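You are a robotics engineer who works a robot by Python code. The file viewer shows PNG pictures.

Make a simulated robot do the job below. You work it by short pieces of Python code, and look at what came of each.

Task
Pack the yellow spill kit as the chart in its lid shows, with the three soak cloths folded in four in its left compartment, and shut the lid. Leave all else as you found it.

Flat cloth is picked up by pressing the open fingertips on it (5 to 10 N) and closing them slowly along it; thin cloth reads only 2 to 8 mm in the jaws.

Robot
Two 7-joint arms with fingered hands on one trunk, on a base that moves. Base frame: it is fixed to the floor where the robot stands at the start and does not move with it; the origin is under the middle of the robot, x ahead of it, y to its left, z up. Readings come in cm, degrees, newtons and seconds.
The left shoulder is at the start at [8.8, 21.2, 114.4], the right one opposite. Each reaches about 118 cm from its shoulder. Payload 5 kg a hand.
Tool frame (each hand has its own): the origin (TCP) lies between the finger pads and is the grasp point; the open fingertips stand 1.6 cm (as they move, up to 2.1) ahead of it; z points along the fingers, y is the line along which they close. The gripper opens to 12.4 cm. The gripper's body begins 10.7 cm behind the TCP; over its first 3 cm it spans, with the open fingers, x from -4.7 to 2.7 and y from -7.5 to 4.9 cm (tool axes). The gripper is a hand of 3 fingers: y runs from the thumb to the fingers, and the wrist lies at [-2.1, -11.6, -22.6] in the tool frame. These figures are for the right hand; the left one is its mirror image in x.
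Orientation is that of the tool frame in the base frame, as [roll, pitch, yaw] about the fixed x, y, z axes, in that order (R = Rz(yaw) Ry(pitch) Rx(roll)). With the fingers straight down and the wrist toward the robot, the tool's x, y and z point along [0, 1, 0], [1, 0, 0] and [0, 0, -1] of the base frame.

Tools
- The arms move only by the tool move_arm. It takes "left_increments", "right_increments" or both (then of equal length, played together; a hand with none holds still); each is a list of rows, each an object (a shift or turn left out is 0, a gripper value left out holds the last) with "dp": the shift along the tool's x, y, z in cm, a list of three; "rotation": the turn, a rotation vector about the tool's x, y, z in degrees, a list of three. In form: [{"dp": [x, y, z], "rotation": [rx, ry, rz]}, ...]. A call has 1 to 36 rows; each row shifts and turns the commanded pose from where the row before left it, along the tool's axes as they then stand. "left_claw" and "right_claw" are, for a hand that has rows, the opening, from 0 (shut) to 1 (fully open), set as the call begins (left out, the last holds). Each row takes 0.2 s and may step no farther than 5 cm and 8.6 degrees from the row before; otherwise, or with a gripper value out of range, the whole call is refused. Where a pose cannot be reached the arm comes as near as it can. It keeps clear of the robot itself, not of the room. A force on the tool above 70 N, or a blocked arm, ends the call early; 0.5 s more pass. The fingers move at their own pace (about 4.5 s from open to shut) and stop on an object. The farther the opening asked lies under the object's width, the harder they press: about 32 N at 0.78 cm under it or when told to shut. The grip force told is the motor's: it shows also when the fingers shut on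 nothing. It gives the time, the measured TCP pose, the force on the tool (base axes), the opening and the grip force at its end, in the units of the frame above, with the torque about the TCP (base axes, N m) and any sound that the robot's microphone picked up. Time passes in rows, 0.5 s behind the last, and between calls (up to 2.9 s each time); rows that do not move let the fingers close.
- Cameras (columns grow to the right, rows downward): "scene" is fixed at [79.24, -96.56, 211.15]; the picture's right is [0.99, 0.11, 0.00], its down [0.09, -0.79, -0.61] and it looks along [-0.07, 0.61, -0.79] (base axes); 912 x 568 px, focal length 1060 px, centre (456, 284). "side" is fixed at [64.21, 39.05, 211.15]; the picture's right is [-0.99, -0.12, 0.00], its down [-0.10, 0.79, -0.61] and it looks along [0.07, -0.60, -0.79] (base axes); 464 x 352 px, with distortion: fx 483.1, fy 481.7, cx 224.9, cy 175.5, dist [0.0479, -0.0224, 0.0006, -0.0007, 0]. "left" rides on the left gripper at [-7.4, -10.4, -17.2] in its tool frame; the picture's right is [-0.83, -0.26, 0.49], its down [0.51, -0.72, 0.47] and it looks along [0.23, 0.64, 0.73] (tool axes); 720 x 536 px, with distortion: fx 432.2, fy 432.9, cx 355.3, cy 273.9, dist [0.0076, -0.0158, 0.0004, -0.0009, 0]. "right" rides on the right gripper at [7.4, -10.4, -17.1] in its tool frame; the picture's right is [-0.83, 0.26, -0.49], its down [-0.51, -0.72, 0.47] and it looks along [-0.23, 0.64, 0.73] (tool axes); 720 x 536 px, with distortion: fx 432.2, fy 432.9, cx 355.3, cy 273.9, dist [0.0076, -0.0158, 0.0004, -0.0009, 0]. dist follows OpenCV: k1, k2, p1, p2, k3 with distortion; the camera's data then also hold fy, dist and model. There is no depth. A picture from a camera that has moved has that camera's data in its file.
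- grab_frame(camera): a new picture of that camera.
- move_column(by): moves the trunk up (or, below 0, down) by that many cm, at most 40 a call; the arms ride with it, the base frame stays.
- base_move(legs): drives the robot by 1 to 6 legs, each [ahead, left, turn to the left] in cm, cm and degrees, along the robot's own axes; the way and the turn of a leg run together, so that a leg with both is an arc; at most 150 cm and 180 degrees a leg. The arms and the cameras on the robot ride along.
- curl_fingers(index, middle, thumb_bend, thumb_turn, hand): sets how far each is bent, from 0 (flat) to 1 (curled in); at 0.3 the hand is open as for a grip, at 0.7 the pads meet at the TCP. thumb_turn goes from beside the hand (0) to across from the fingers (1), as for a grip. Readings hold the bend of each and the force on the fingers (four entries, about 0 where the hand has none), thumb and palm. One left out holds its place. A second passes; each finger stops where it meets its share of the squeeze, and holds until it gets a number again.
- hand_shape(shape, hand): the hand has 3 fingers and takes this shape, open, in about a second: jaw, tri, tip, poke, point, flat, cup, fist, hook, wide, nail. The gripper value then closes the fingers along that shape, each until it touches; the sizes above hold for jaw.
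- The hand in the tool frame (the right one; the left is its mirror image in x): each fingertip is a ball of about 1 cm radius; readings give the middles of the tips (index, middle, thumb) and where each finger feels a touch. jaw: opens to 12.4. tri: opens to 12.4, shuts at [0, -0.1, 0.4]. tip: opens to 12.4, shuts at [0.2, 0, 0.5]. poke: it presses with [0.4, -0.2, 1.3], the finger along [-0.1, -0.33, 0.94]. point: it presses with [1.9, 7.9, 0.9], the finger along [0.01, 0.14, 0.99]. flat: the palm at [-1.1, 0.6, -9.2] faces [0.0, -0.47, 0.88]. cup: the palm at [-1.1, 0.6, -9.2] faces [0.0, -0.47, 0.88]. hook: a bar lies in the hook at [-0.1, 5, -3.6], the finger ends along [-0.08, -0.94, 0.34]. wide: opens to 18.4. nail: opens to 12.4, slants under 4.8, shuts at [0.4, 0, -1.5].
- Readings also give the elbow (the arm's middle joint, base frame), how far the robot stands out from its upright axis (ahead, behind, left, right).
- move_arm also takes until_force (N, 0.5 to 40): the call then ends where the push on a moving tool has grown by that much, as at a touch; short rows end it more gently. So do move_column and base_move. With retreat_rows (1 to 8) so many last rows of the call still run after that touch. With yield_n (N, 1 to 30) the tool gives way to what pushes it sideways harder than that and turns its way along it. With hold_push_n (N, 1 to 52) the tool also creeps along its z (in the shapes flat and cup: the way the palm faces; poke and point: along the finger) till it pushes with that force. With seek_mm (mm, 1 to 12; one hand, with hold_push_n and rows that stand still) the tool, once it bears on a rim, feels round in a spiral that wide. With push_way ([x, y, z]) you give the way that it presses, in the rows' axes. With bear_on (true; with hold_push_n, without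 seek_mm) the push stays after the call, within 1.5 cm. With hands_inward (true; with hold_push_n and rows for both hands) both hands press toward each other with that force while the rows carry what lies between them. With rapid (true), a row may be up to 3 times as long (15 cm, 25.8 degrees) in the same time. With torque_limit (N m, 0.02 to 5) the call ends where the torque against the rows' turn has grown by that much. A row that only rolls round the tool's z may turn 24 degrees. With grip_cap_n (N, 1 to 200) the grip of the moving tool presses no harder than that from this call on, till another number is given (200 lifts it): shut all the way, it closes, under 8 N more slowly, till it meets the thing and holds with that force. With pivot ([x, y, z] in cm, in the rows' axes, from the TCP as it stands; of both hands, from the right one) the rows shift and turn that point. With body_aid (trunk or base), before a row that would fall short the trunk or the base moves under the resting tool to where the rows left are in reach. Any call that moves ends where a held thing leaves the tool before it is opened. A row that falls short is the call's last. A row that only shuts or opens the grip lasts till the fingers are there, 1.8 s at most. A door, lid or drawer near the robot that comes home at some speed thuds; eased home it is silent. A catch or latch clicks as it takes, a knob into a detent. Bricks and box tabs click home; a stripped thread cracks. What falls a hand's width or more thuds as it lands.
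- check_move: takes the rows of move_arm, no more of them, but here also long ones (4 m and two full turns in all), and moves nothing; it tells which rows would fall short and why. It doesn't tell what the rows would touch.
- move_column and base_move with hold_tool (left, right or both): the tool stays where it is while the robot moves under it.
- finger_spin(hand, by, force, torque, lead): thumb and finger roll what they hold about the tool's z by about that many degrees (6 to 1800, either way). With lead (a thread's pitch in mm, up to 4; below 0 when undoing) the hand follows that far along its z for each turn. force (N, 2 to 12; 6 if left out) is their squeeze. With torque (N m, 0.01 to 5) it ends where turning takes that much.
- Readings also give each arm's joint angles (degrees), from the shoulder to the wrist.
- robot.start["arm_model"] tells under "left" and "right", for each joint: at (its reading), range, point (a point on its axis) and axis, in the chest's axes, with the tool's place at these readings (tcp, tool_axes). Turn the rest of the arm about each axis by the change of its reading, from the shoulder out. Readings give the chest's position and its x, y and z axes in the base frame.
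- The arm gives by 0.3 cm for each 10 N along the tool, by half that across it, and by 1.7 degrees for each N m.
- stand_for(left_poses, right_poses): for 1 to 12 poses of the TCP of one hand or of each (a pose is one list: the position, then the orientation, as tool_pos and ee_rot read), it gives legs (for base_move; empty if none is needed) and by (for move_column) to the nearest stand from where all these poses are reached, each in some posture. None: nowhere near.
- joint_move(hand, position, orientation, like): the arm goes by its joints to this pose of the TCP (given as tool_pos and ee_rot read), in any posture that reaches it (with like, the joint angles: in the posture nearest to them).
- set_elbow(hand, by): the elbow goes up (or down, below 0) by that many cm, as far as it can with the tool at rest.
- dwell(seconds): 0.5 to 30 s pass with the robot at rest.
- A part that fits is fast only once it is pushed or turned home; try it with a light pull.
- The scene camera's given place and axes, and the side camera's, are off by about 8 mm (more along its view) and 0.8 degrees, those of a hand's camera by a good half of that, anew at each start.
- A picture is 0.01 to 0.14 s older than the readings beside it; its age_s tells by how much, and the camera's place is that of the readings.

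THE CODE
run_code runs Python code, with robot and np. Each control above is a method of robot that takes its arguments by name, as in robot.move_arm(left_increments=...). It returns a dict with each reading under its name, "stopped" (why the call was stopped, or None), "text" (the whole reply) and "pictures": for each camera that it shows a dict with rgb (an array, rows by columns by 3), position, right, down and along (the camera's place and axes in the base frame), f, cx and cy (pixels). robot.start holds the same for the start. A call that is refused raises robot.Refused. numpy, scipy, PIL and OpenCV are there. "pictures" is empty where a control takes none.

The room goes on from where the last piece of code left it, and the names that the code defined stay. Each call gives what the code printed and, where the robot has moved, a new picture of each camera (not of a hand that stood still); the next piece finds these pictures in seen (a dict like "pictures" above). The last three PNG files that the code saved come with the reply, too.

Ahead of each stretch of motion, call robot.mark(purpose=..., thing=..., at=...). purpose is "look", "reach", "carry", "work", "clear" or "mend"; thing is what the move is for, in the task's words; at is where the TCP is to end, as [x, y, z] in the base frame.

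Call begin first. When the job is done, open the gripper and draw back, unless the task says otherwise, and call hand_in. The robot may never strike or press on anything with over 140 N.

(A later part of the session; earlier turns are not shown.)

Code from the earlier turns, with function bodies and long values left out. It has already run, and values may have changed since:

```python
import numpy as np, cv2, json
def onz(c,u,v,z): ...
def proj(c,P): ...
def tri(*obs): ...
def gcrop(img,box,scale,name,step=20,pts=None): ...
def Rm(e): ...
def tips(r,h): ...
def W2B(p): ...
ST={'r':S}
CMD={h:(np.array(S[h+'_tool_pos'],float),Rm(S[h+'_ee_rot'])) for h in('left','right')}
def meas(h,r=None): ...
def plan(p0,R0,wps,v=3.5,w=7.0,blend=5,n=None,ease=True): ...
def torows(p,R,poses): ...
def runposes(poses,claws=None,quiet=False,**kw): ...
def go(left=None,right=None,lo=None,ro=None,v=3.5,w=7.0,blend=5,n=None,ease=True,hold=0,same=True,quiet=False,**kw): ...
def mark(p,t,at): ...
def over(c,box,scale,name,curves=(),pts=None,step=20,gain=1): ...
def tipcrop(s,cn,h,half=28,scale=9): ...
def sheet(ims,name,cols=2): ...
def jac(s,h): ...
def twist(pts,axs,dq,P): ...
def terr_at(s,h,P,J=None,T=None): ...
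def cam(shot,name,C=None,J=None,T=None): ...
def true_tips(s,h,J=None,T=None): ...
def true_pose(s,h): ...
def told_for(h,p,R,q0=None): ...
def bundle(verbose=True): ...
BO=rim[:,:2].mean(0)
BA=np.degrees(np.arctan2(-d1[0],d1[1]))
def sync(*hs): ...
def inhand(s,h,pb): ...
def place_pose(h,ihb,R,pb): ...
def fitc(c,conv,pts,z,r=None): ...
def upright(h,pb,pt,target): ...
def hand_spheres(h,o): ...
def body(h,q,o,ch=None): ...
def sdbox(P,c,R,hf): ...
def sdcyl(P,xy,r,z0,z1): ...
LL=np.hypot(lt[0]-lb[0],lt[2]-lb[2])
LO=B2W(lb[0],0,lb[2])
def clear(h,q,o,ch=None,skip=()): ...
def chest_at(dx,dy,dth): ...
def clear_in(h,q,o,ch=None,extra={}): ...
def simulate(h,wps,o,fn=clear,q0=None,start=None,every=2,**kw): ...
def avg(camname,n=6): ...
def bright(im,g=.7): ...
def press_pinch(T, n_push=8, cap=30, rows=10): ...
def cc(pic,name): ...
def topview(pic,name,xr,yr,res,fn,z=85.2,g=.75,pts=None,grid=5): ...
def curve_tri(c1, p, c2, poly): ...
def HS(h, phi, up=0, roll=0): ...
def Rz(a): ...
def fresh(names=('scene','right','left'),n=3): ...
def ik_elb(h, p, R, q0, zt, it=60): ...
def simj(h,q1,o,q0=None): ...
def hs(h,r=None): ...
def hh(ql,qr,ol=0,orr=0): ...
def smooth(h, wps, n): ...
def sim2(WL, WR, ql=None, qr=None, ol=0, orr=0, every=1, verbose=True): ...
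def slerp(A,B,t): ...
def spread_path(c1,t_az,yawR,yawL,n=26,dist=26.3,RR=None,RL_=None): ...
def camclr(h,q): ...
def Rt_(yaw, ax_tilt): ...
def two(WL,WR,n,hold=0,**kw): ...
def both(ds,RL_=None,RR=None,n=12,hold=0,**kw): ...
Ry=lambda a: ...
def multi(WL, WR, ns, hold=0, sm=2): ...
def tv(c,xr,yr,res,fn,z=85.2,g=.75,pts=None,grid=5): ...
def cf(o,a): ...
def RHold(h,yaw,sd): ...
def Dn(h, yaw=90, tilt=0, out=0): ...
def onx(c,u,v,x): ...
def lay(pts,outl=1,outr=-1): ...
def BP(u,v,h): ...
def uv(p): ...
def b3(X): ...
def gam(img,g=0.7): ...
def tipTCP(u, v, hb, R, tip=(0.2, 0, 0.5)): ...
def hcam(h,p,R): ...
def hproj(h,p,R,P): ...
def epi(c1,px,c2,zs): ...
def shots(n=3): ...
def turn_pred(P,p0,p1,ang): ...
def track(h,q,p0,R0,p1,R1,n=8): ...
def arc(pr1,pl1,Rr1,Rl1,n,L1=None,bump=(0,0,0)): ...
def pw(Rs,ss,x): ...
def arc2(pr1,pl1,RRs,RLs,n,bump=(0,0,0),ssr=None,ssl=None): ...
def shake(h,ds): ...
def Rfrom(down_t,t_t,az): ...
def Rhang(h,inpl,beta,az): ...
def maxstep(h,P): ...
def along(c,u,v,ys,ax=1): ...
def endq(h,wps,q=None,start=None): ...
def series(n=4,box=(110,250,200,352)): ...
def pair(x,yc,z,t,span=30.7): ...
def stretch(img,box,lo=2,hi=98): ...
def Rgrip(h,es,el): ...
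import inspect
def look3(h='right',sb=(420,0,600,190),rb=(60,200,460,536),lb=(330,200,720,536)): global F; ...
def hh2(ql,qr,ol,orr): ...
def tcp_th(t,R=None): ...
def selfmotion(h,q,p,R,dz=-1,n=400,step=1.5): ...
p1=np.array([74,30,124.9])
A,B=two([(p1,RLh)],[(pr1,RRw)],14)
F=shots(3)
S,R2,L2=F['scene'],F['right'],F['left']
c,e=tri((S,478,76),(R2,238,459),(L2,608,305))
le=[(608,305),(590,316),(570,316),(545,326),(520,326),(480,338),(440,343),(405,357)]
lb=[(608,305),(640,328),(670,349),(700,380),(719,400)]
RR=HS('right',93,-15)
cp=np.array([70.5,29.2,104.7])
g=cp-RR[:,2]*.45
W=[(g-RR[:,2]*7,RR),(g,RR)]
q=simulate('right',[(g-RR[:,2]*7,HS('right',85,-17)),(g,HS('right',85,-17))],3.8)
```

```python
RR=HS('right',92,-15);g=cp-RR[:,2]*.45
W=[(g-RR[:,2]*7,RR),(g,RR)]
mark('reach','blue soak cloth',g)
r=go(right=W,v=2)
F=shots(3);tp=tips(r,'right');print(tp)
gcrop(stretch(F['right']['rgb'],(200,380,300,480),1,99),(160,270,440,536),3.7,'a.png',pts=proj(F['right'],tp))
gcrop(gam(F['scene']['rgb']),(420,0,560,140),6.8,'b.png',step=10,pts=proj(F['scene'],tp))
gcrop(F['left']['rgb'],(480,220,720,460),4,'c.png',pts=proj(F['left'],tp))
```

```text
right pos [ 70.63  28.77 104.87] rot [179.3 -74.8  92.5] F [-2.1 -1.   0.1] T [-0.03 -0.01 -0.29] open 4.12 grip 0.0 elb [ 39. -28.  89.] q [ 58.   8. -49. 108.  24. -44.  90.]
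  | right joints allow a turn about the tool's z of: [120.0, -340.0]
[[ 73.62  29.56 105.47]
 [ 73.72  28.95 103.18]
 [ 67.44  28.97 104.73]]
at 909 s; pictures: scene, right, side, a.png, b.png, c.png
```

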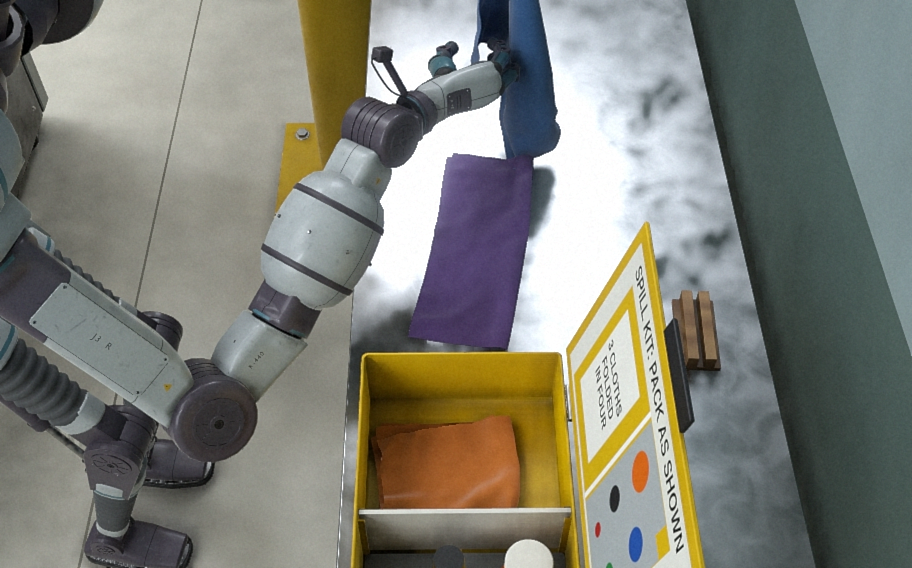

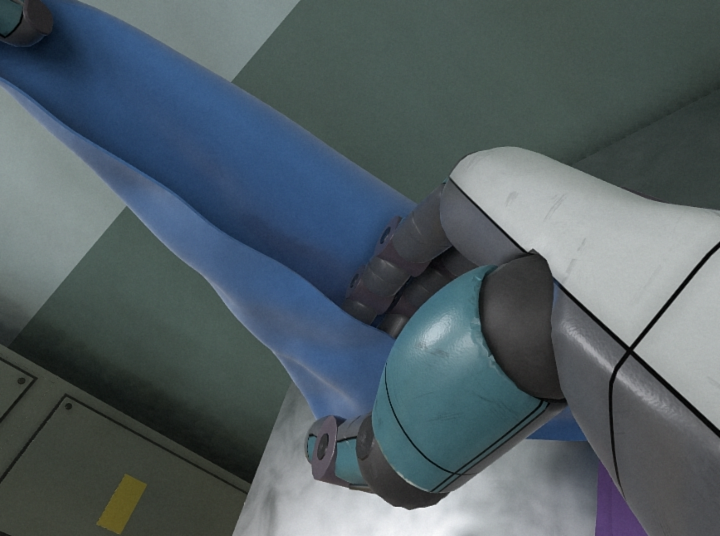

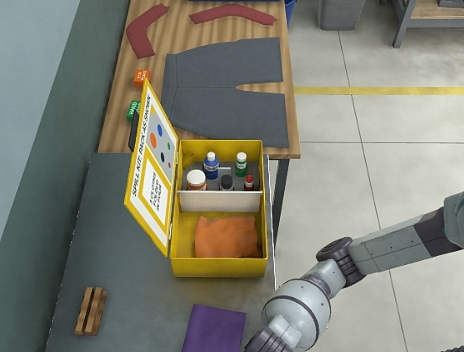

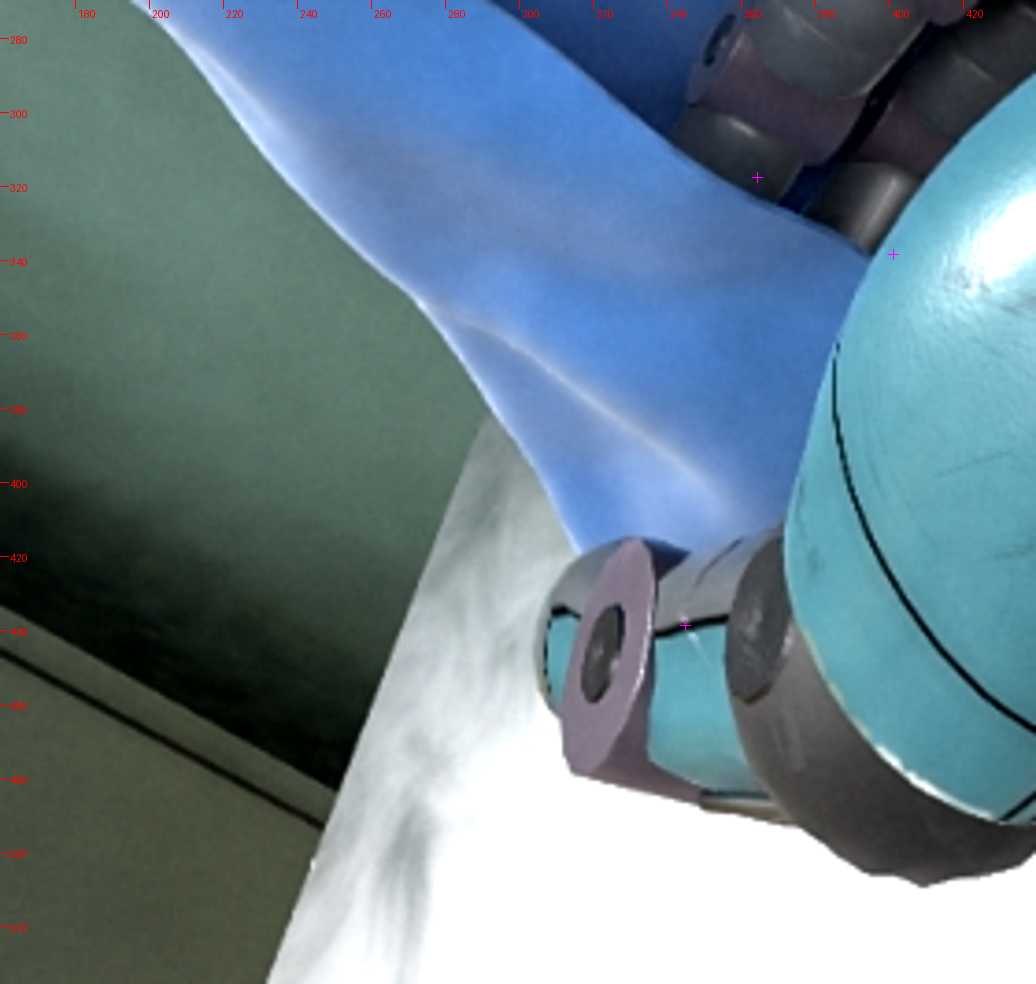

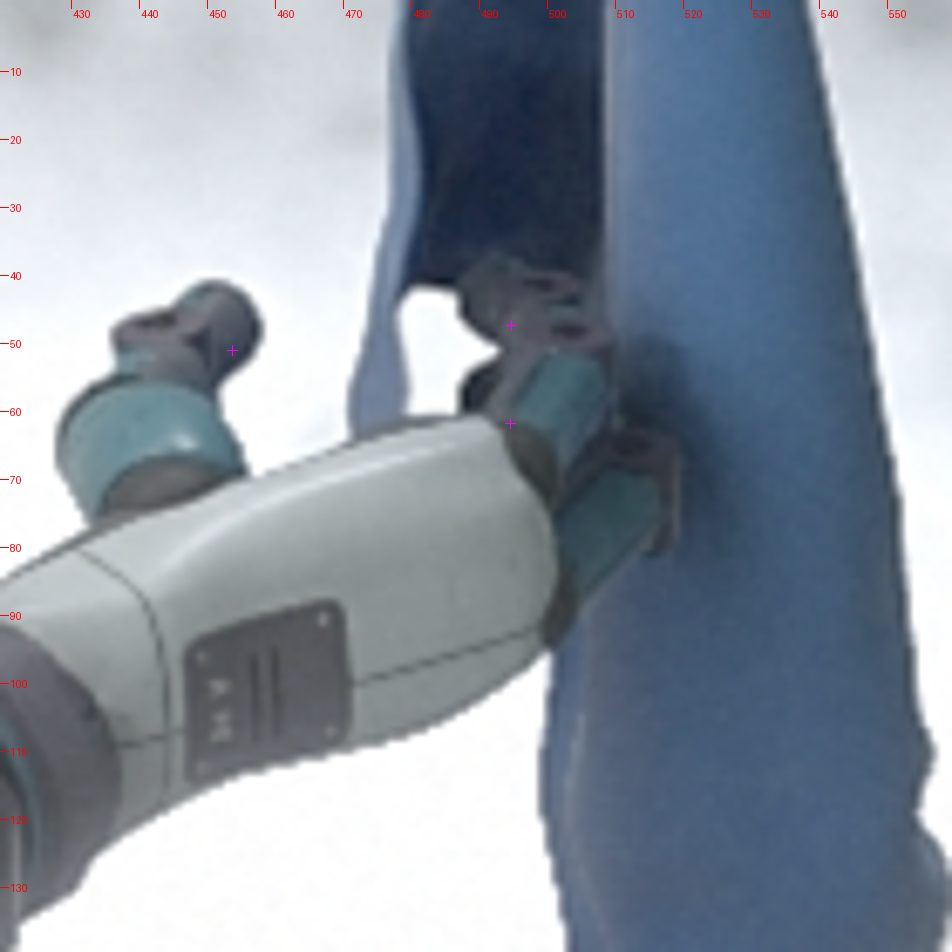

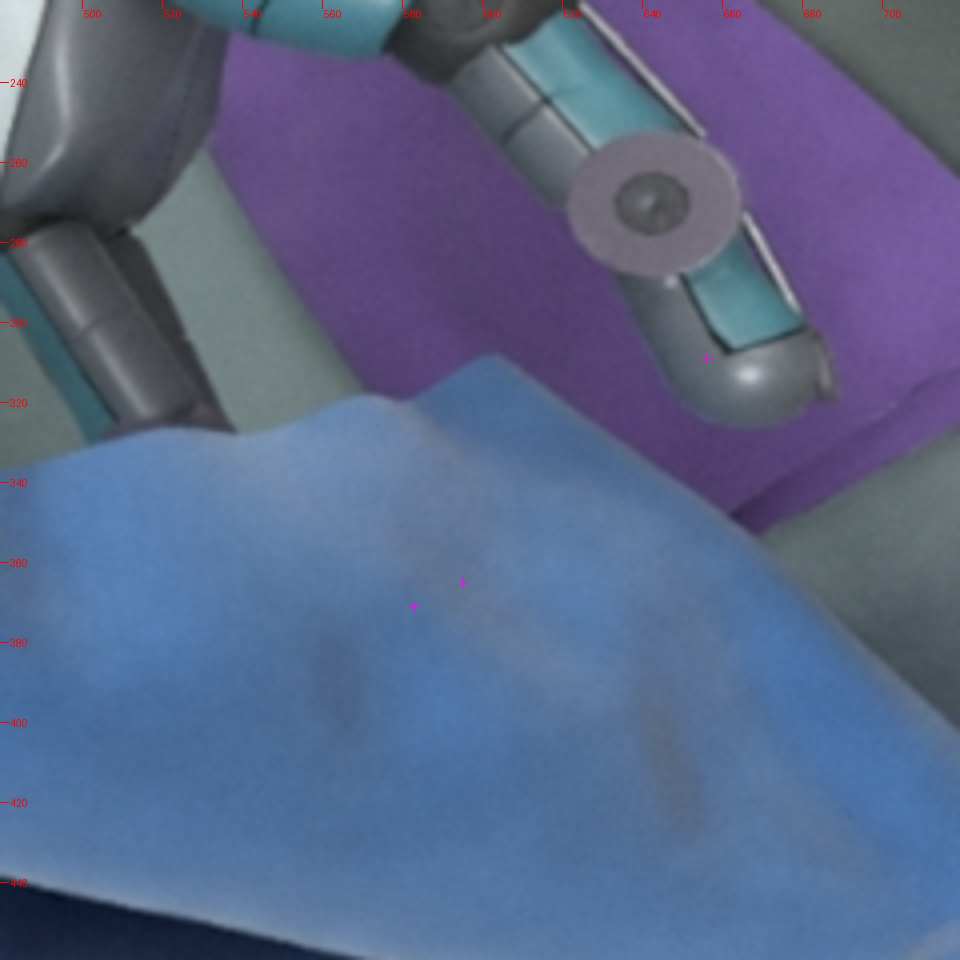

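```python
r=go(right=[],n=9,ro=0,grip_cap_n=30);print(r['right_fingertips'])
F=shots(3);tp=tips(r,'right')
gcrop(F['right']['rgb'],(160,240,440,536),3.4,'a.png',pts=proj(F['right'],tp))
gcrop(F['left']['rgb'],(480,220,720,460),4,'c.png',pts=proj(F['left'],tp))
print(np.linalg.norm(meas('left',r)[0]-meas('right',r)[0]))
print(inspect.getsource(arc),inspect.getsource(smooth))
```

```text
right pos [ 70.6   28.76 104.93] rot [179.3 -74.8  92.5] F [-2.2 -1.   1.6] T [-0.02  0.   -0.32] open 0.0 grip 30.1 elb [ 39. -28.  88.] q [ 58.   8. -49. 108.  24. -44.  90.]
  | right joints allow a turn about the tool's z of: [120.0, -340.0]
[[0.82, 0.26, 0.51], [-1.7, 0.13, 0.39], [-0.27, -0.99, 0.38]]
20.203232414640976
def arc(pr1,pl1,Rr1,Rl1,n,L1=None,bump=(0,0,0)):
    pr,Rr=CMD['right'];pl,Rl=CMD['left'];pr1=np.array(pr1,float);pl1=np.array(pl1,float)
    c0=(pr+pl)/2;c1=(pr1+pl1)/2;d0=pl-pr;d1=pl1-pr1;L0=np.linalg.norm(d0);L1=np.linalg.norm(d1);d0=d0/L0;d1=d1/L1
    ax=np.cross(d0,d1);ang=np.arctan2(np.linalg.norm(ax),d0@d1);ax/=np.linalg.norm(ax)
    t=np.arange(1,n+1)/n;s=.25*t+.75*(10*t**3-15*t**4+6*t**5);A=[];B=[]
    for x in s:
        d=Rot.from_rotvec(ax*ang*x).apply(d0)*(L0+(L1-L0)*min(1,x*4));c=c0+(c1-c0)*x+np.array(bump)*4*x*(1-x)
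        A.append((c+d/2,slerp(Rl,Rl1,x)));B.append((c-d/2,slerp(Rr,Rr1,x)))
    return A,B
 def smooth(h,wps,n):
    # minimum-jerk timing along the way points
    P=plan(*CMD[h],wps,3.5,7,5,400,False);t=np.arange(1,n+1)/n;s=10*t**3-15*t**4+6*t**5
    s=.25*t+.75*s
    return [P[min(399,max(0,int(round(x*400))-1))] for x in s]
at 913 s; pictures: scene, right, side, a.png, c.png
```

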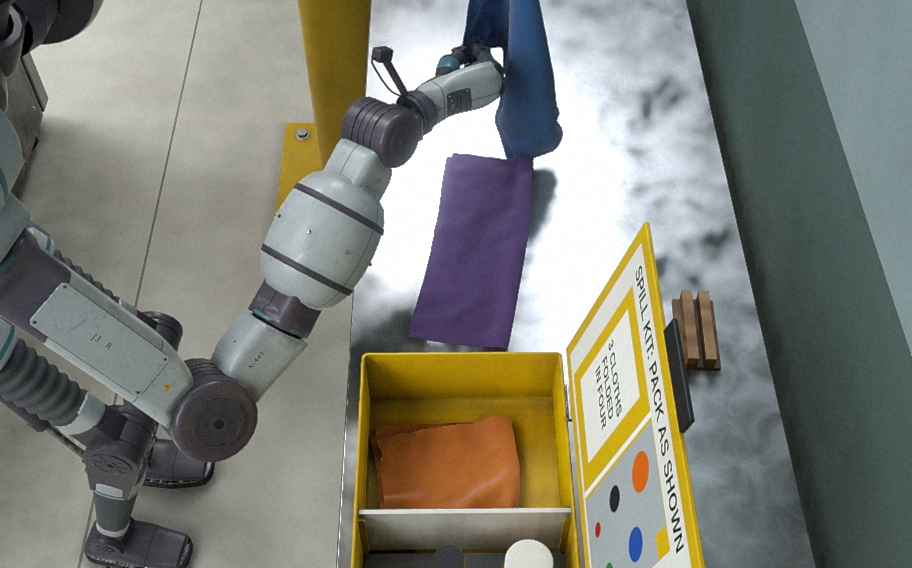

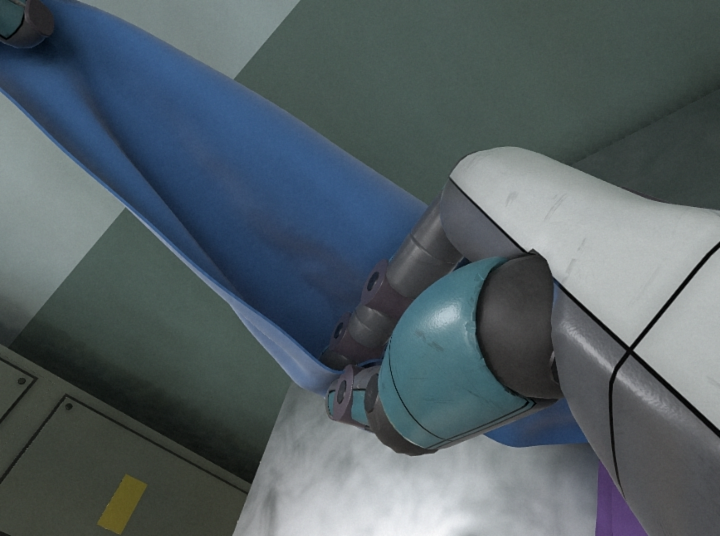

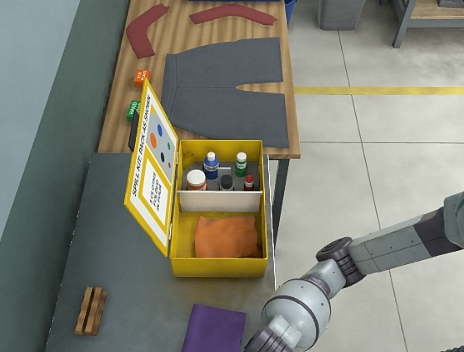

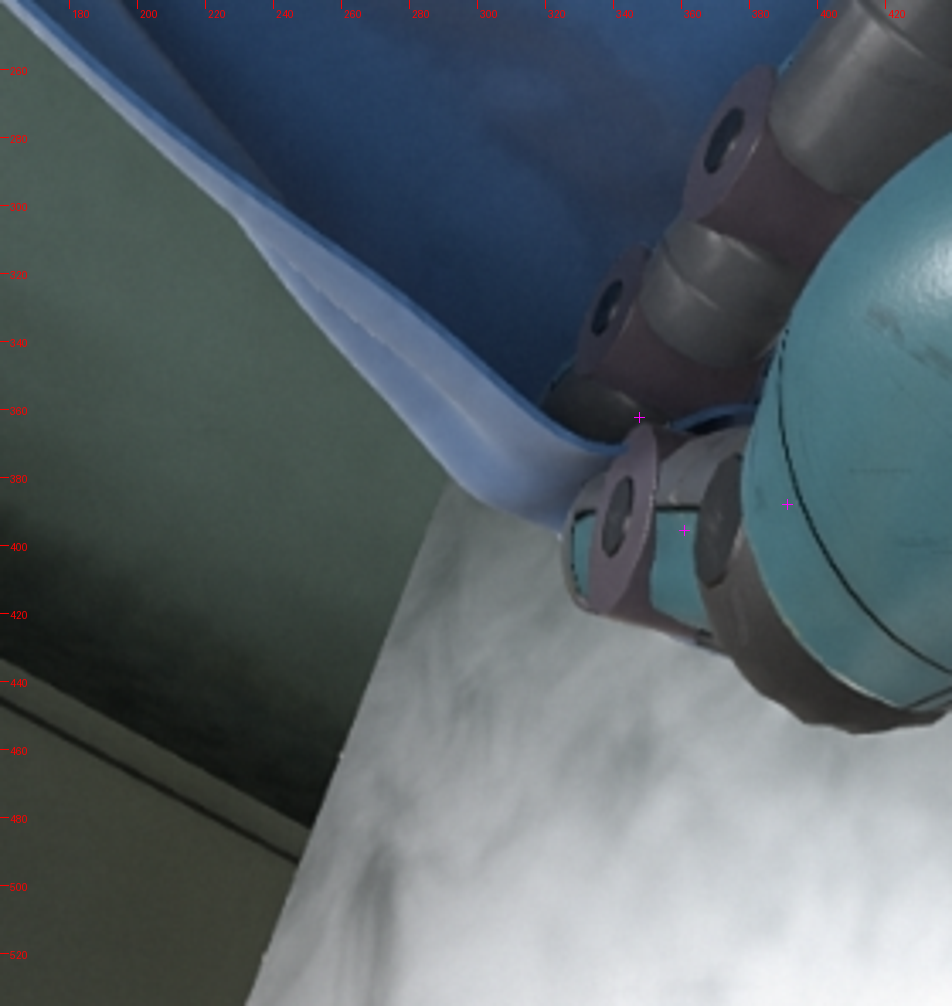

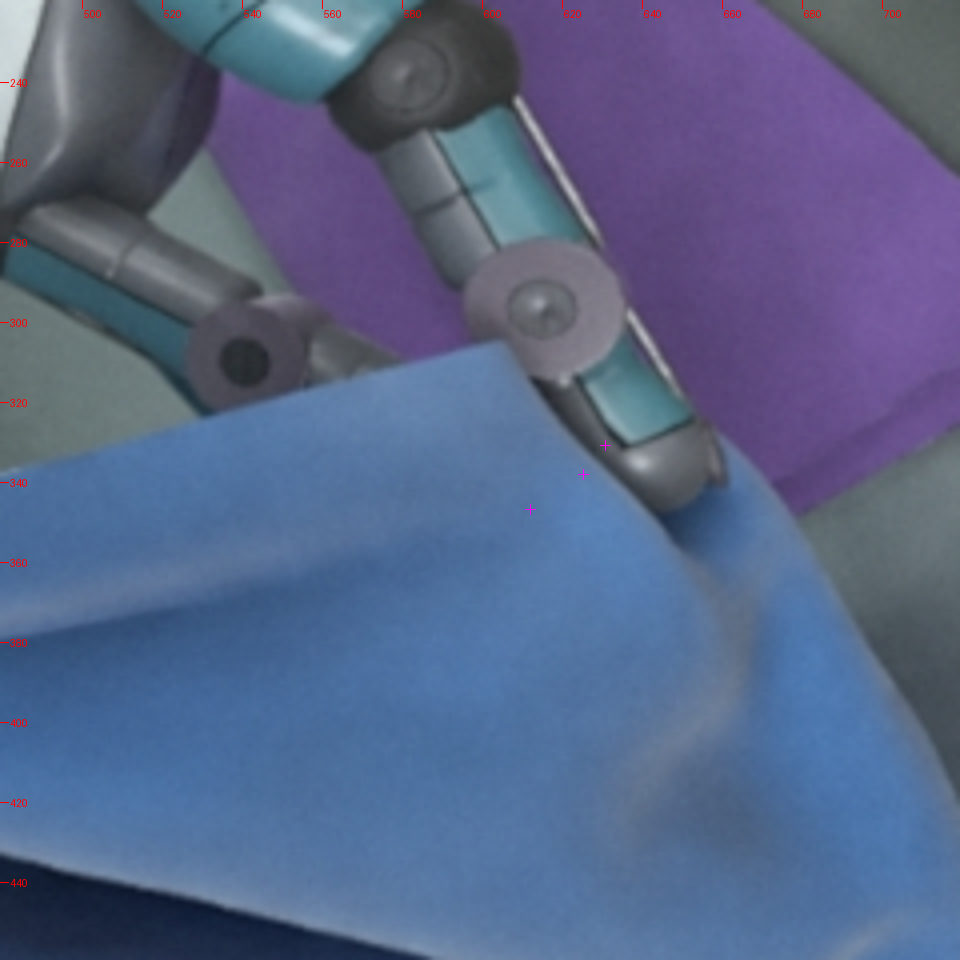

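```python
def RB(h,t,spl=6,yw=6): return Dn(h,90+(yw if h=='right' else -yw),t,-spl)
for h in('left','right'):
    R=RB(h,0);print(h,(R@np.array([7.4 if h=='right' else -7.4,-10.4,-17.1])).round(1),R[:,2].round(2))
A,B=arc2([78.6,26.6,119.2],[80.6,45.7,120.4],[HS('right',94,-55),RB('right',0)],[Rhang('left',25,0,50),RB('left',0)],24,bump=(0,0,-1.2))
print(maxstep('left',A),maxstep('right',B))
E_=np.array([78,26,86.5]);print(max(np.linalg.norm(a[0]-E_) for a in A),max(np.linalg.norm(a[0]-E_) for a in B),max(np.linalg.norm(a[0]-b[0]) for a,b in zip(A,B)))
ql,qr=sim2(A,B,every=4)
print(robot.check_move(left_increments=torows(*CMD['left'],A),right_increments=torows(*CMD['right'],B))['text'].split('\n')[0])
```

```text
left [-10.9  -4.5  17.8] [-0.01 -0.1  -0.99]
right [-10.9   4.5  17.8] [-0.01  0.1  -0.99]
(np.float64(1.32), np.float64(5.59)) (np.float64(1.29), np.float64(4.42))
39.294528881257776 32.71100732169525 20.369440002052794
Traceback (most recent call last):
  File "code129", line 7, in sim2
    cl={'L'+k:v for k,v in clear('left',ql,ol).items()};cl.update({'R'+k:v for k,v in clear('right',qr,orr).items()})
                           ~~~~~^^^^^^^^^^^^^^
  File "code60", line 12, in clear
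    Sg=body(h,q,o,ch);return {k:round(float((f(Sg[:,:3])-Sg[:,3]).min()),1) for k,f in OBST.items() if k not in skip}
                                             ~^^^^^^^^^^
  File "code60", line 5, in <lambda>
    'box':lambda P:sdbox(P,B2W(0,0,90.7),RB,(13,21,5.8)),
                   ~~~~~^^^^^^^^^^^^^^^^^^^^^^^^^^^^^^^^
  File "code59", line 21, in sdbox
    d=np.abs((P-c)@R)-np.array(hf);return np.linalg.norm(np.maximum(d,0),axis=1)+np.minimum(d.max(1),0)
             ~~~~~^~
ValueError: matmul: Input operand 1 does not have enough dimensions (has 0, gufunc core with signature (n?,k),(k,m?)->(n?,m?) requires 1)
at 913 s; pictures: none, as the robot has not moved
```

```python
import linecache
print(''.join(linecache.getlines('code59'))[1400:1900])
def RS(h,t,spl=6,yw=6): return Dn(h,90+(yw if h=='right' else -yw),t,-spl)
RB=Rm([0,0,BA]);RL=RB@Rm([0,15.4,0]);RLID=RL.copy();RBOX=RB.copy()
print(LO,LL,W2B(LO+RL@np.array([0,0,LL])),BA,BO)
A,B=arc2([78.6,26.6,119.0],[80.6,45.7,120.4],[HS('right',94,-55),RS('right',0)],[Rhang('left',25,0,50),RS('left',0)],24,bump=(0,0,-1.2))
ql,qr=sim2(A,B,every=4)
print(robot.check_move(left_increments=torows(*CMD['left'],A),right_increments=torows(*CMD['right'],B))['text'].split('\n')[0])
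```

```text
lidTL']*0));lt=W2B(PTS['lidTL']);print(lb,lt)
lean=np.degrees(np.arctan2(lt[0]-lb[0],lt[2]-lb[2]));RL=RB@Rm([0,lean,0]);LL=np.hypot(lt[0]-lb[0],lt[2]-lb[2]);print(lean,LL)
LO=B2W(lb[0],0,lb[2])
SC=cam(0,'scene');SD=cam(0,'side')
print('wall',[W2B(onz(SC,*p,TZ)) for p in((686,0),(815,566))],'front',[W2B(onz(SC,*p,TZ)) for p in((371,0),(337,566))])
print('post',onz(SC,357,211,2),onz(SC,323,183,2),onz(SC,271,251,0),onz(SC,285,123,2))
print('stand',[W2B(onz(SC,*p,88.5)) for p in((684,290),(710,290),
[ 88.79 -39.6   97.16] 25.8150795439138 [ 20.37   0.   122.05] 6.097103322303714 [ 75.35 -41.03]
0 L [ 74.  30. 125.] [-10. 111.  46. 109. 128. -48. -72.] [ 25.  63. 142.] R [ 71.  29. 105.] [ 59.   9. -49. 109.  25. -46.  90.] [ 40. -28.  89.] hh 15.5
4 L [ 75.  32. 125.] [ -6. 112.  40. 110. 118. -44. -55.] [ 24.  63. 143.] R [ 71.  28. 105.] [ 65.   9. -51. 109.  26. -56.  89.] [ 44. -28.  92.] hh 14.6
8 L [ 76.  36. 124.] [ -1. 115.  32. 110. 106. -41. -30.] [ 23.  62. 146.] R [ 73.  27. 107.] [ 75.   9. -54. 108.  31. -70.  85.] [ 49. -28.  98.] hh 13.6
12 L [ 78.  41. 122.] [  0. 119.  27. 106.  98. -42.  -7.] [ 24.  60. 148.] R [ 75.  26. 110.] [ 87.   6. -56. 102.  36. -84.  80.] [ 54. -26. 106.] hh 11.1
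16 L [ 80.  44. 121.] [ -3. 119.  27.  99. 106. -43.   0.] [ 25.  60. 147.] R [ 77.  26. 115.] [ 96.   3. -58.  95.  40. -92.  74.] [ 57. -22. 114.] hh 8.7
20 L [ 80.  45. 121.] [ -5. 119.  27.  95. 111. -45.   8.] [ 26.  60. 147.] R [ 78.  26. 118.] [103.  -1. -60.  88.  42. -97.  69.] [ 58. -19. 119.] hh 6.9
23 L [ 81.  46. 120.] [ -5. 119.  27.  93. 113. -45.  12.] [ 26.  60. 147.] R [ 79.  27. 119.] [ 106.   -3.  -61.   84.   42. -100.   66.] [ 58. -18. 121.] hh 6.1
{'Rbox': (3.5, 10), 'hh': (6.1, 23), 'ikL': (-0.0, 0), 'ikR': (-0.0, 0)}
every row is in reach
at 913 s; pictures: scene, side
```

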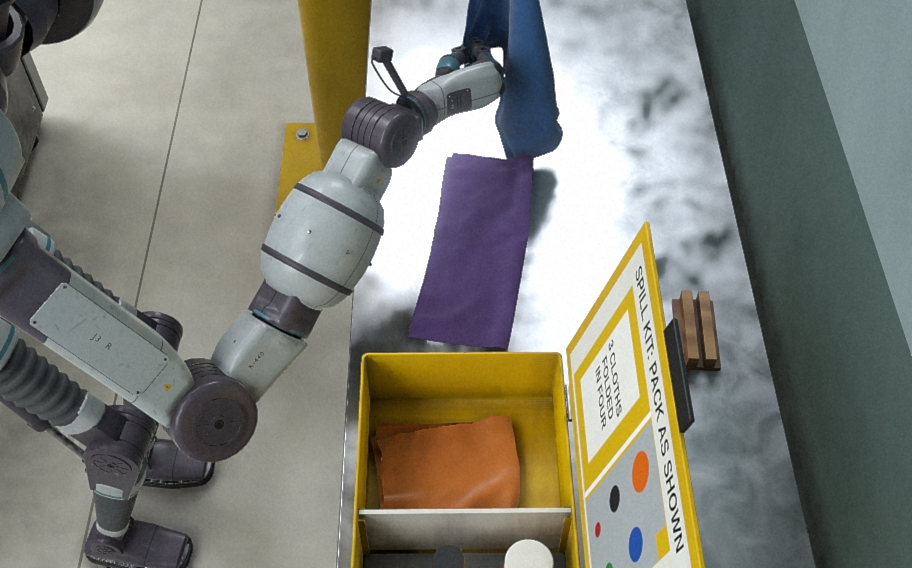

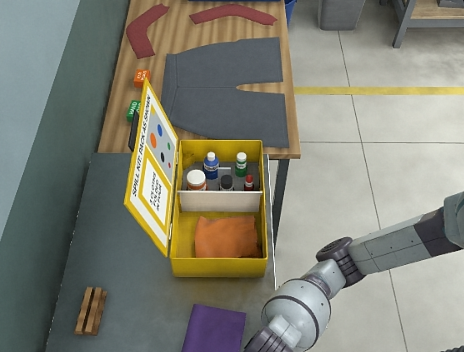

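```python
A,B=arc2([78.6,26.6,119.0],[80.6,45.7,120.4],[HS('right',90,-55),RS('right',0)],[Rhang('left',25,0,50),RS('left',0)],24,bump=(-4,0,-.8))
print(max(np.linalg.norm(a[0]-E_) for a in A),max(np.linalg.norm(a[0]-E_) for a in B))
ql,qr=sim2(A,B,every=12)
mark('work','blue soak cloth',B[-1][0])
r=runposes({'left':A,'right':B})
F=shots(3)
gcrop(gam(F['scene']['rgb']),(420,0,620,200),4.8,'a.png',step=10)
```

```text
39.337497312313396 32.51107503605502
0 L [ 74.  30. 125.] [-10. 111.  46. 109. 128. -48. -72.] [ 24.  63. 142.] R [ 70.  29. 105.] [ 59.   9. -49. 109.  24. -46.  90.] [ 40. -28.  89.] hh 15.5
12 L [ 74.  41. 123.] [  4. 113.  28. 112.  94. -48.  -5.] [ 21.  62. 145.] R [ 71.  26. 111.] [ 84.   5. -56. 108.  31. -91.  84.] [ 53. -24. 104.] hh 10.5
23 L [ 81.  46. 120.] [ -7. 118.  30.  93. 111. -47.  13.] [ 26.  61. 146.] R [ 79.  27. 119.] [ 104.   -4.  -59.   84.   40. -101.   64.] [ 58. -17. 120.] hh 6.1
{'Rbox': (3.1, 11), 'hh': (6.1, 23), 'ikL': (-0.0, 0), 'ikR': (-0.0, 0)}
left pos [ 80.6   45.7  120.39] rot [179.9   5.8  84.2] F [ 1.   0.3 -0.6] T [-0.07  0.14 -0.13] open 0.0 grip 30.0 elb [ 26.  61. 146.] q [ -7. 118.  30.  93. 110. -47.  14.]
right pos [ 78.69  26.51 119.13] rot [179.8  -6.   95.7] F [-0.3  0.  -0.4] T [ 0.05 -0.06 -0.02] open 0.0 grip 29.9 elb [ 59. -19. 124.] q [110.  -1. -66.  84.  47. -96.  70.]
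  | left joints allow a turn about the tool's z of: [120.0, -160.0] | right joints allow a turn about the tool's z of: [90.0, -150.0]
at 918 s; pictures: scene, right, left, side, a.png
```

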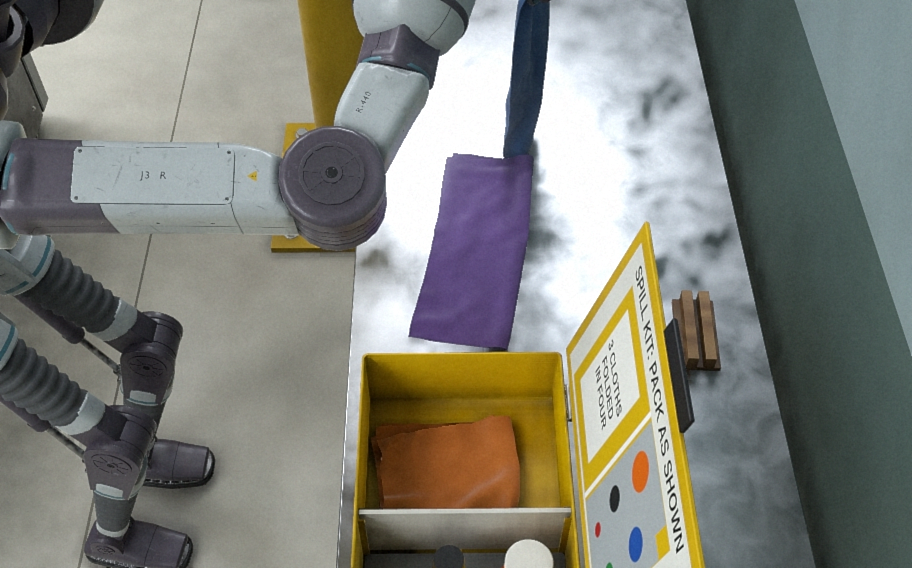

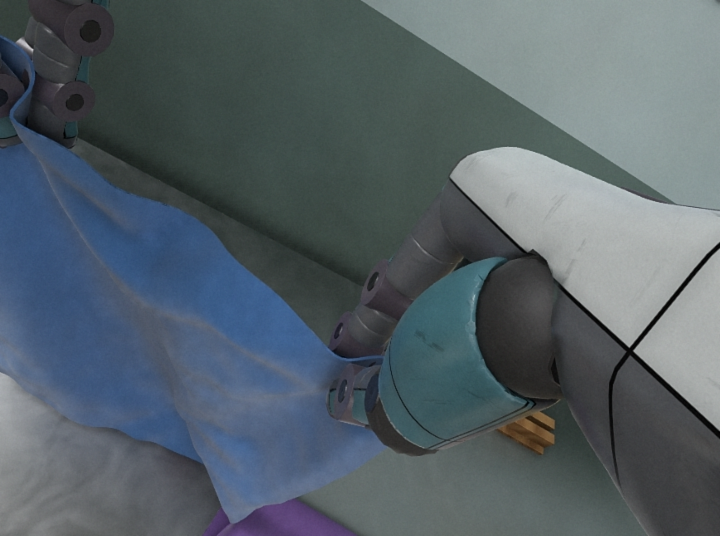

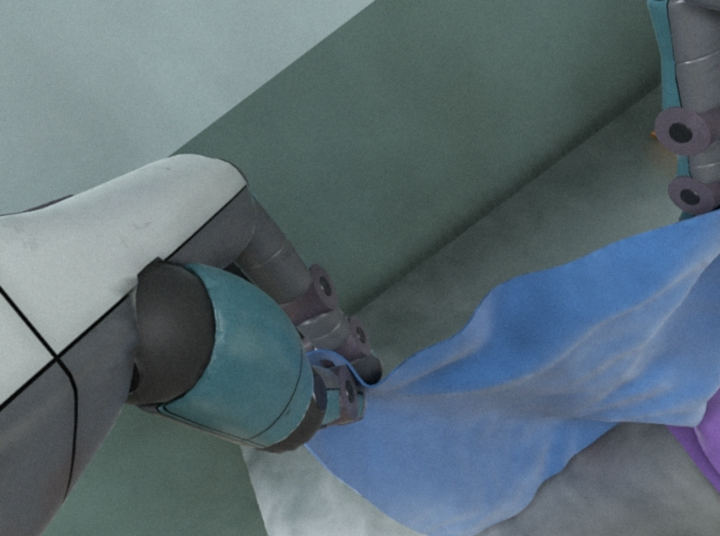

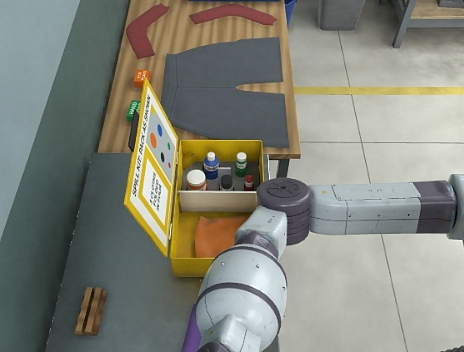

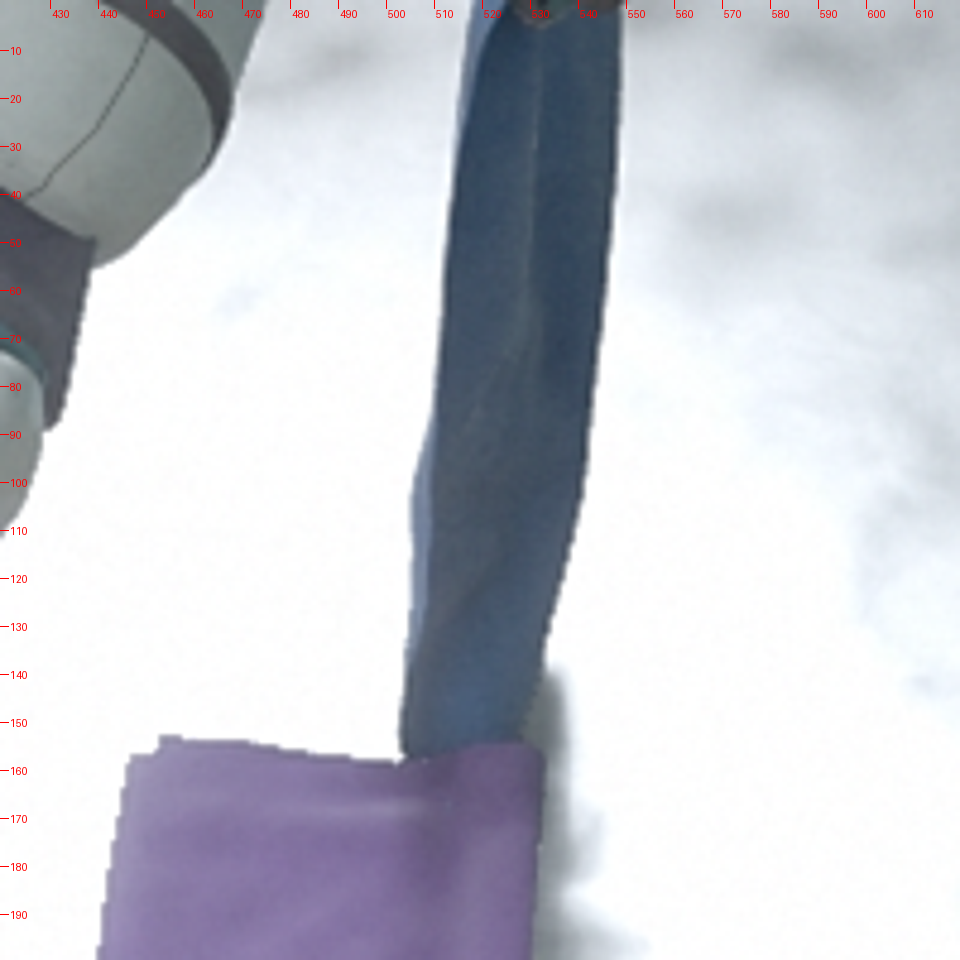

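```python
F=shots(5);S,R2,L2=F['scene'],F['right'],F['left']
gcrop(stretch(R2['rgb'],(60,250,300,500),1,99),(0,300,420,536),2.6,'a.png')
gcrop(stretch(L2['rgb'],(400,300,700,480),1,99),(300,300,720,536),2.6,'b.png')
gcrop(stretch(S['rgb'],(512,20,538,150),0,100),(480,0,570,180),5.5,'c.png',step=10)
print(tri((R2,235,523),(L2,700,428),(S,504,157)))
for p in [(0,372),(45,403),(90,422),(150,440),(200,461)]: print(p,curve_tri(R2,p,L2,[(500,522),(530,505),(545,480),(580,452),(615,425)]))
for p in [(370,456),(330,485),(300,497),(255,510)]: print('re',p,curve_tri(R2,p,S,[(549,0),(546,50),(541,100),(533,135),(528,153)]),curve_tri(R2,p,S,[(519,0),(513,50),(510,100),(506,135),(504,155)]))
```

```text
(array([75.79, 24.42, 87.27]), [0.05, 0.35, 0.31])
(0, 372) (array([ 74.06,  43.61, 105.83]), 0.22)
(45, 403) (array([76.2 , 44.83, 91.1 ]), 0.04)
(90, 422) (array([76.71, 40.85, 90.57]), 0.01)
(150, 440) (array([78.28, 35.74, 88.36]), 0.01)
(200, 461) (array([79.16, 30.49, 86.89]), 0.01)
re (370, 456) (array([ 81.16,  19.93, 105.22]), 0.02) (array([ 76.81,  23.73, 115.88]), 0.03)
re (330, 485) (array([80.38, 19.63, 96.98]), 0.01) (array([ 76.56,  23.27, 109.51]), 0.01)
re (300, 497) (array([79.7 , 20.65, 92.34]), 0.2) (array([ 76.58,  23.32, 103.74]), 0.02)
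re (255, 510) (array([78.63, 23.62, 89.01]), 1.31) (array([76.3 , 24.3 , 94.31]), 0.01)
at 918 s; pictures: a.png, b.png, c.png
```

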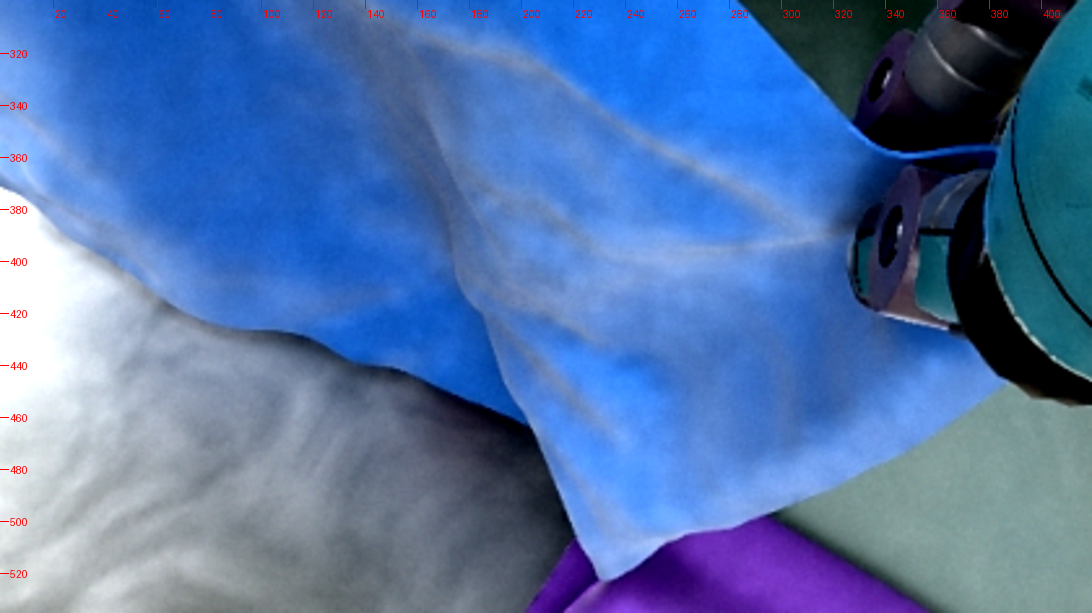

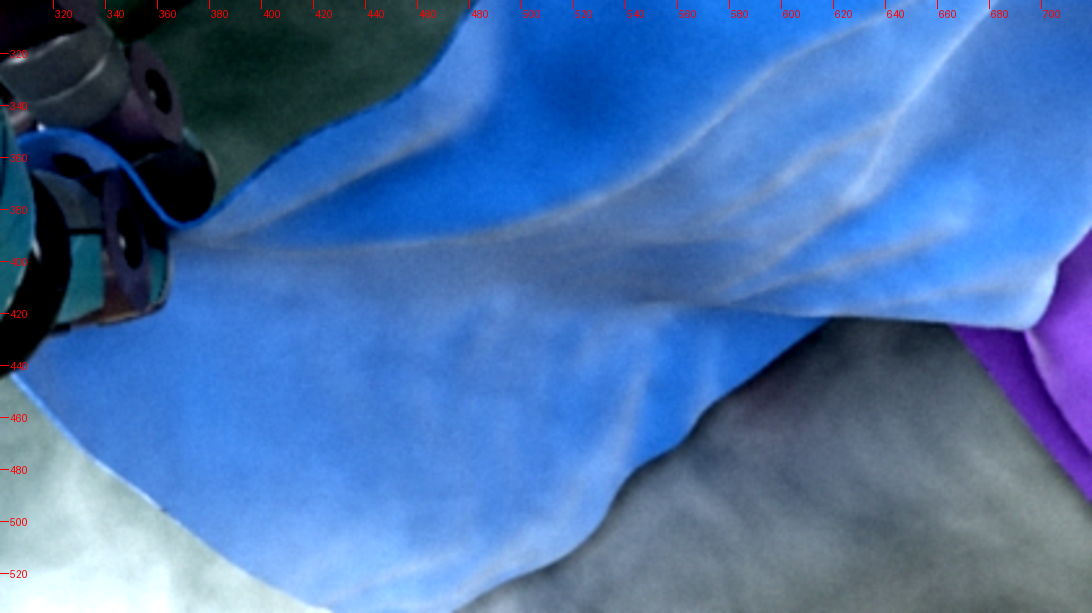

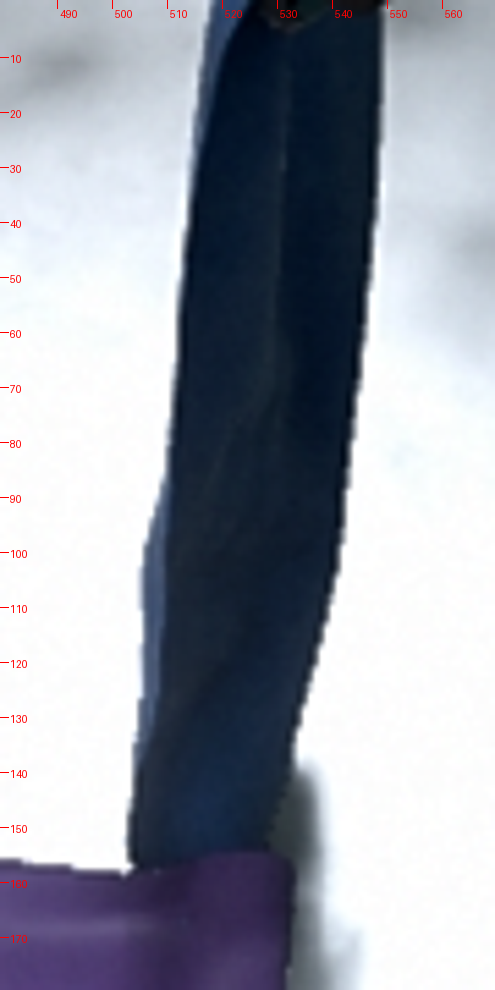

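```python
for p in [(0,372),(45,403),(90,424),(150,440),(200,461)]: print(p,[onz(R2,*p,z).round(1).tolist() for z in(85.3,87)])
for p in [(478,535),(510,518),(530,500),(545,480),(580,452),(615,425)]: print('L',p,[onz(L2,*p,z).round(1).tolist() for z in(85.3,87)])
for p in [(310,447),(360,495),(425,535)]: print('Ls',p,[onz(L2,*p,z).round(1).tolist() for z in(90,100,110,117)])
print('P',[onz(S,*p,85.8).round(1).tolist() for p in[(447,157),(453,153),(533,158),(410,337),(508,348)]])
```

```text
(0, 372) [[77.6, 51.9, 85.3], [77.3, 51.2, 87.0]]
(45, 403) [[77.2, 46.6, 85.3], [76.9, 46.1, 87.0]]
(90, 424) [[77.5, 41.8, 85.3], [77.2, 41.5, 87.0]]
(150, 440) [[78.9, 36.0, 85.3], [78.6, 35.9, 87.0]]
(200, 461) [[79.5, 30.5, 85.3], [79.1, 30.5, 87.0]]
L (478, 535) [[77.0, 47.9, 85.3], [76.7, 47.7, 87.0]]
L (510, 518) [[76.9, 44.2, 85.3], [76.7, 44.1, 87.0]]
L (530, 500) [[77.4, 41.5, 85.3], [77.2, 41.5, 87.0]]
L (545, 480) [[78.3, 39.1, 85.3], [78.0, 39.2, 87.0]]
L (580, 452) [[78.9, 34.5, 85.3], [78.6, 34.7, 87.0]]
L (615, 425) [[79.5, 29.9, 85.3], [79.2, 30.3, 87.0]]
Ls (310, 447) [[92.4, 60.7, 90.0], [87.8, 56.6, 100.0], [83.1, 52.4, 110.0], [79.8, 49.5, 117.0]]
Ls (360, 495) [[84.8, 56.8, 90.0], [81.7, 53.5, 100.0], [78.6, 50.2, 110.0], [76.4, 47.9, 117.0]]
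Ls (425, 535) [[78.5, 52.0, 90.0], [76.7, 49.7, 100.0], [74.9, 47.4, 110.0], [73.7, 45.7, 117.0]]
P [[66.7, 25.0, 85.8], [67.6, 26.0, 85.8], [80.8, 26.2, 85.8], [65.0, -11.2, 85.8], [79.1, -11.8, 85.8]]
at 918 s; pictures: none, as the robot has not moved
```

```python
def layB(pts,xr=78.0,xl=76.0,yr_=26.6,yl_=45.9,spl=5,yw=5):
    WL=[(np.array([xl-d,yl_-.1*d*.0,85+h]),RS('left',t,spl,yw)) for d,h,t in pts]
    WR=[(np.array([xr-d,yr_,85+h]),RS('right',t,spl,yw)) for d,h,t in pts]
    return WL,WR
ph1=[(3.5,32.2,6),(13,25,8),(24,15.5,5)]
ph2=[(21,14.6,-8),(15,13.8,-20),(9,10,-30),(5,5.8,-34),(3,3.3,-35)]
WL,WR=layB(ph1);A,B=two(WL,WR,18)
print(maxstep('left',A),maxstep('right',B),max(np.linalg.norm(a[0]-b[0]) for a,b in zip(A,B)))
ql,qr=sim2(A,B,every=6)
WL2,WR2=layB(ph2);A2=plan(*A[-1],WL2,n=16);B2=plan(*B[-1],WR2,n=16)
sim2(A2,B2,ql=ql,qr=qr,every=4)
print(robot.check_move(left_increments=torows(*CMD['left'],A+A2),right_increments=torows(*CMD['right'],B+B2))['text'].split('\n')[0])
```

```text
(np.float64(3.25), np.float64(1.34)) (np.float64(2.86), np.float64(1.57)) 19.403350226185164
0 L [ 80.  46. 120.] [ -6. 117.  30.  94. 110. -47.  14.] [ 26.  61. 145.] R [ 78.  27. 119.] [109.  -1. -66.  85.  47. -97.  70.] [ 59. -19. 124.] hh 6.0
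6 L [ 70.  46. 116.] [ 14.  96.  18. 113.  86. -53.  25.] [ 16.  67. 132.] R [ 70.  27. 114.] [ 106.    1.  -72.  101.   39. -102.   82.] [ 59. -21. 120.] hh 5.5
12 L [ 57.  46. 104.] [  5.  57.  39. 130.  68. -78.  14.] [  6.  60. 103.] R [ 58.  27. 104.] [  98.   -0.  -80.  115.   33. -109.   94.] [ 57. -20. 114.] hh 5.4
17 L [ 52.  46. 100.] [ -1.  50.  44. 134.  67. -79.  10.] [  1.  57. 100.] R [ 54.  27. 100.] [  95.   -1.  -83.  118.   31. -111.   98.] [ 56. -19. 111.] hh 5.5
{'hh': (5.4, 11), 'ikL': (-0.0, 0), 'ikR': (-0.0, 0)}
0 L [ 52.  46. 100.] [ -0.  51.  43. 133.  67. -80.  11.] [  2.  58. 100.] R [ 54.  27. 100.] [  95.   -1.  -82.  117.   32. -110.   97.] [ 56. -19. 111.] hh 5.4
4 L [57. 46. 99.] [  9.  69.  25. 123.  73. -82.  20.] [ 10.  64. 111.] R [59. 27. 99.] [  93.    0.  -75.  106.   45. -105.   88.] [ 56. -20. 110.] hh 4.6
8 L [64. 46. 97.] [ 51.  69. -18. 106.  74. -92.  20.] [ 23.  63. 112.] R [66. 27. 97.] [  92.   -1.  -70.   88.   55. -101.   76.] [ 56. -19. 110.] hh 3.7
12 L [70. 46. 92.] [ 63.  57. -28.  91.  67. -99.  14.] [ 31.  58. 107.] R [72. 27. 92.] [ 92.  -4. -70.  70.  59. -96.  65.] [ 55. -16. 110.] hh 3.3
15 L [73. 46. 88.] [ 66.  53. -31.  83.  64. -99.  11.] [ 33.  56. 106.] R [75. 27. 88.] [ 92.  -7. -70.  61.  59. -93.  60.] [ 55. -14. 110.] hh 3.2
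{'Ltable': (1.3, 15), 'Rbox': (7.2, 4), 'Rtable': (1.3, 15), 'hh': (3.2, 13), 'ikL': (-0.0, 0), 'ikR': (-0.0, 0)}
every row is in reach
at 918 s; pictures: scene, side
```

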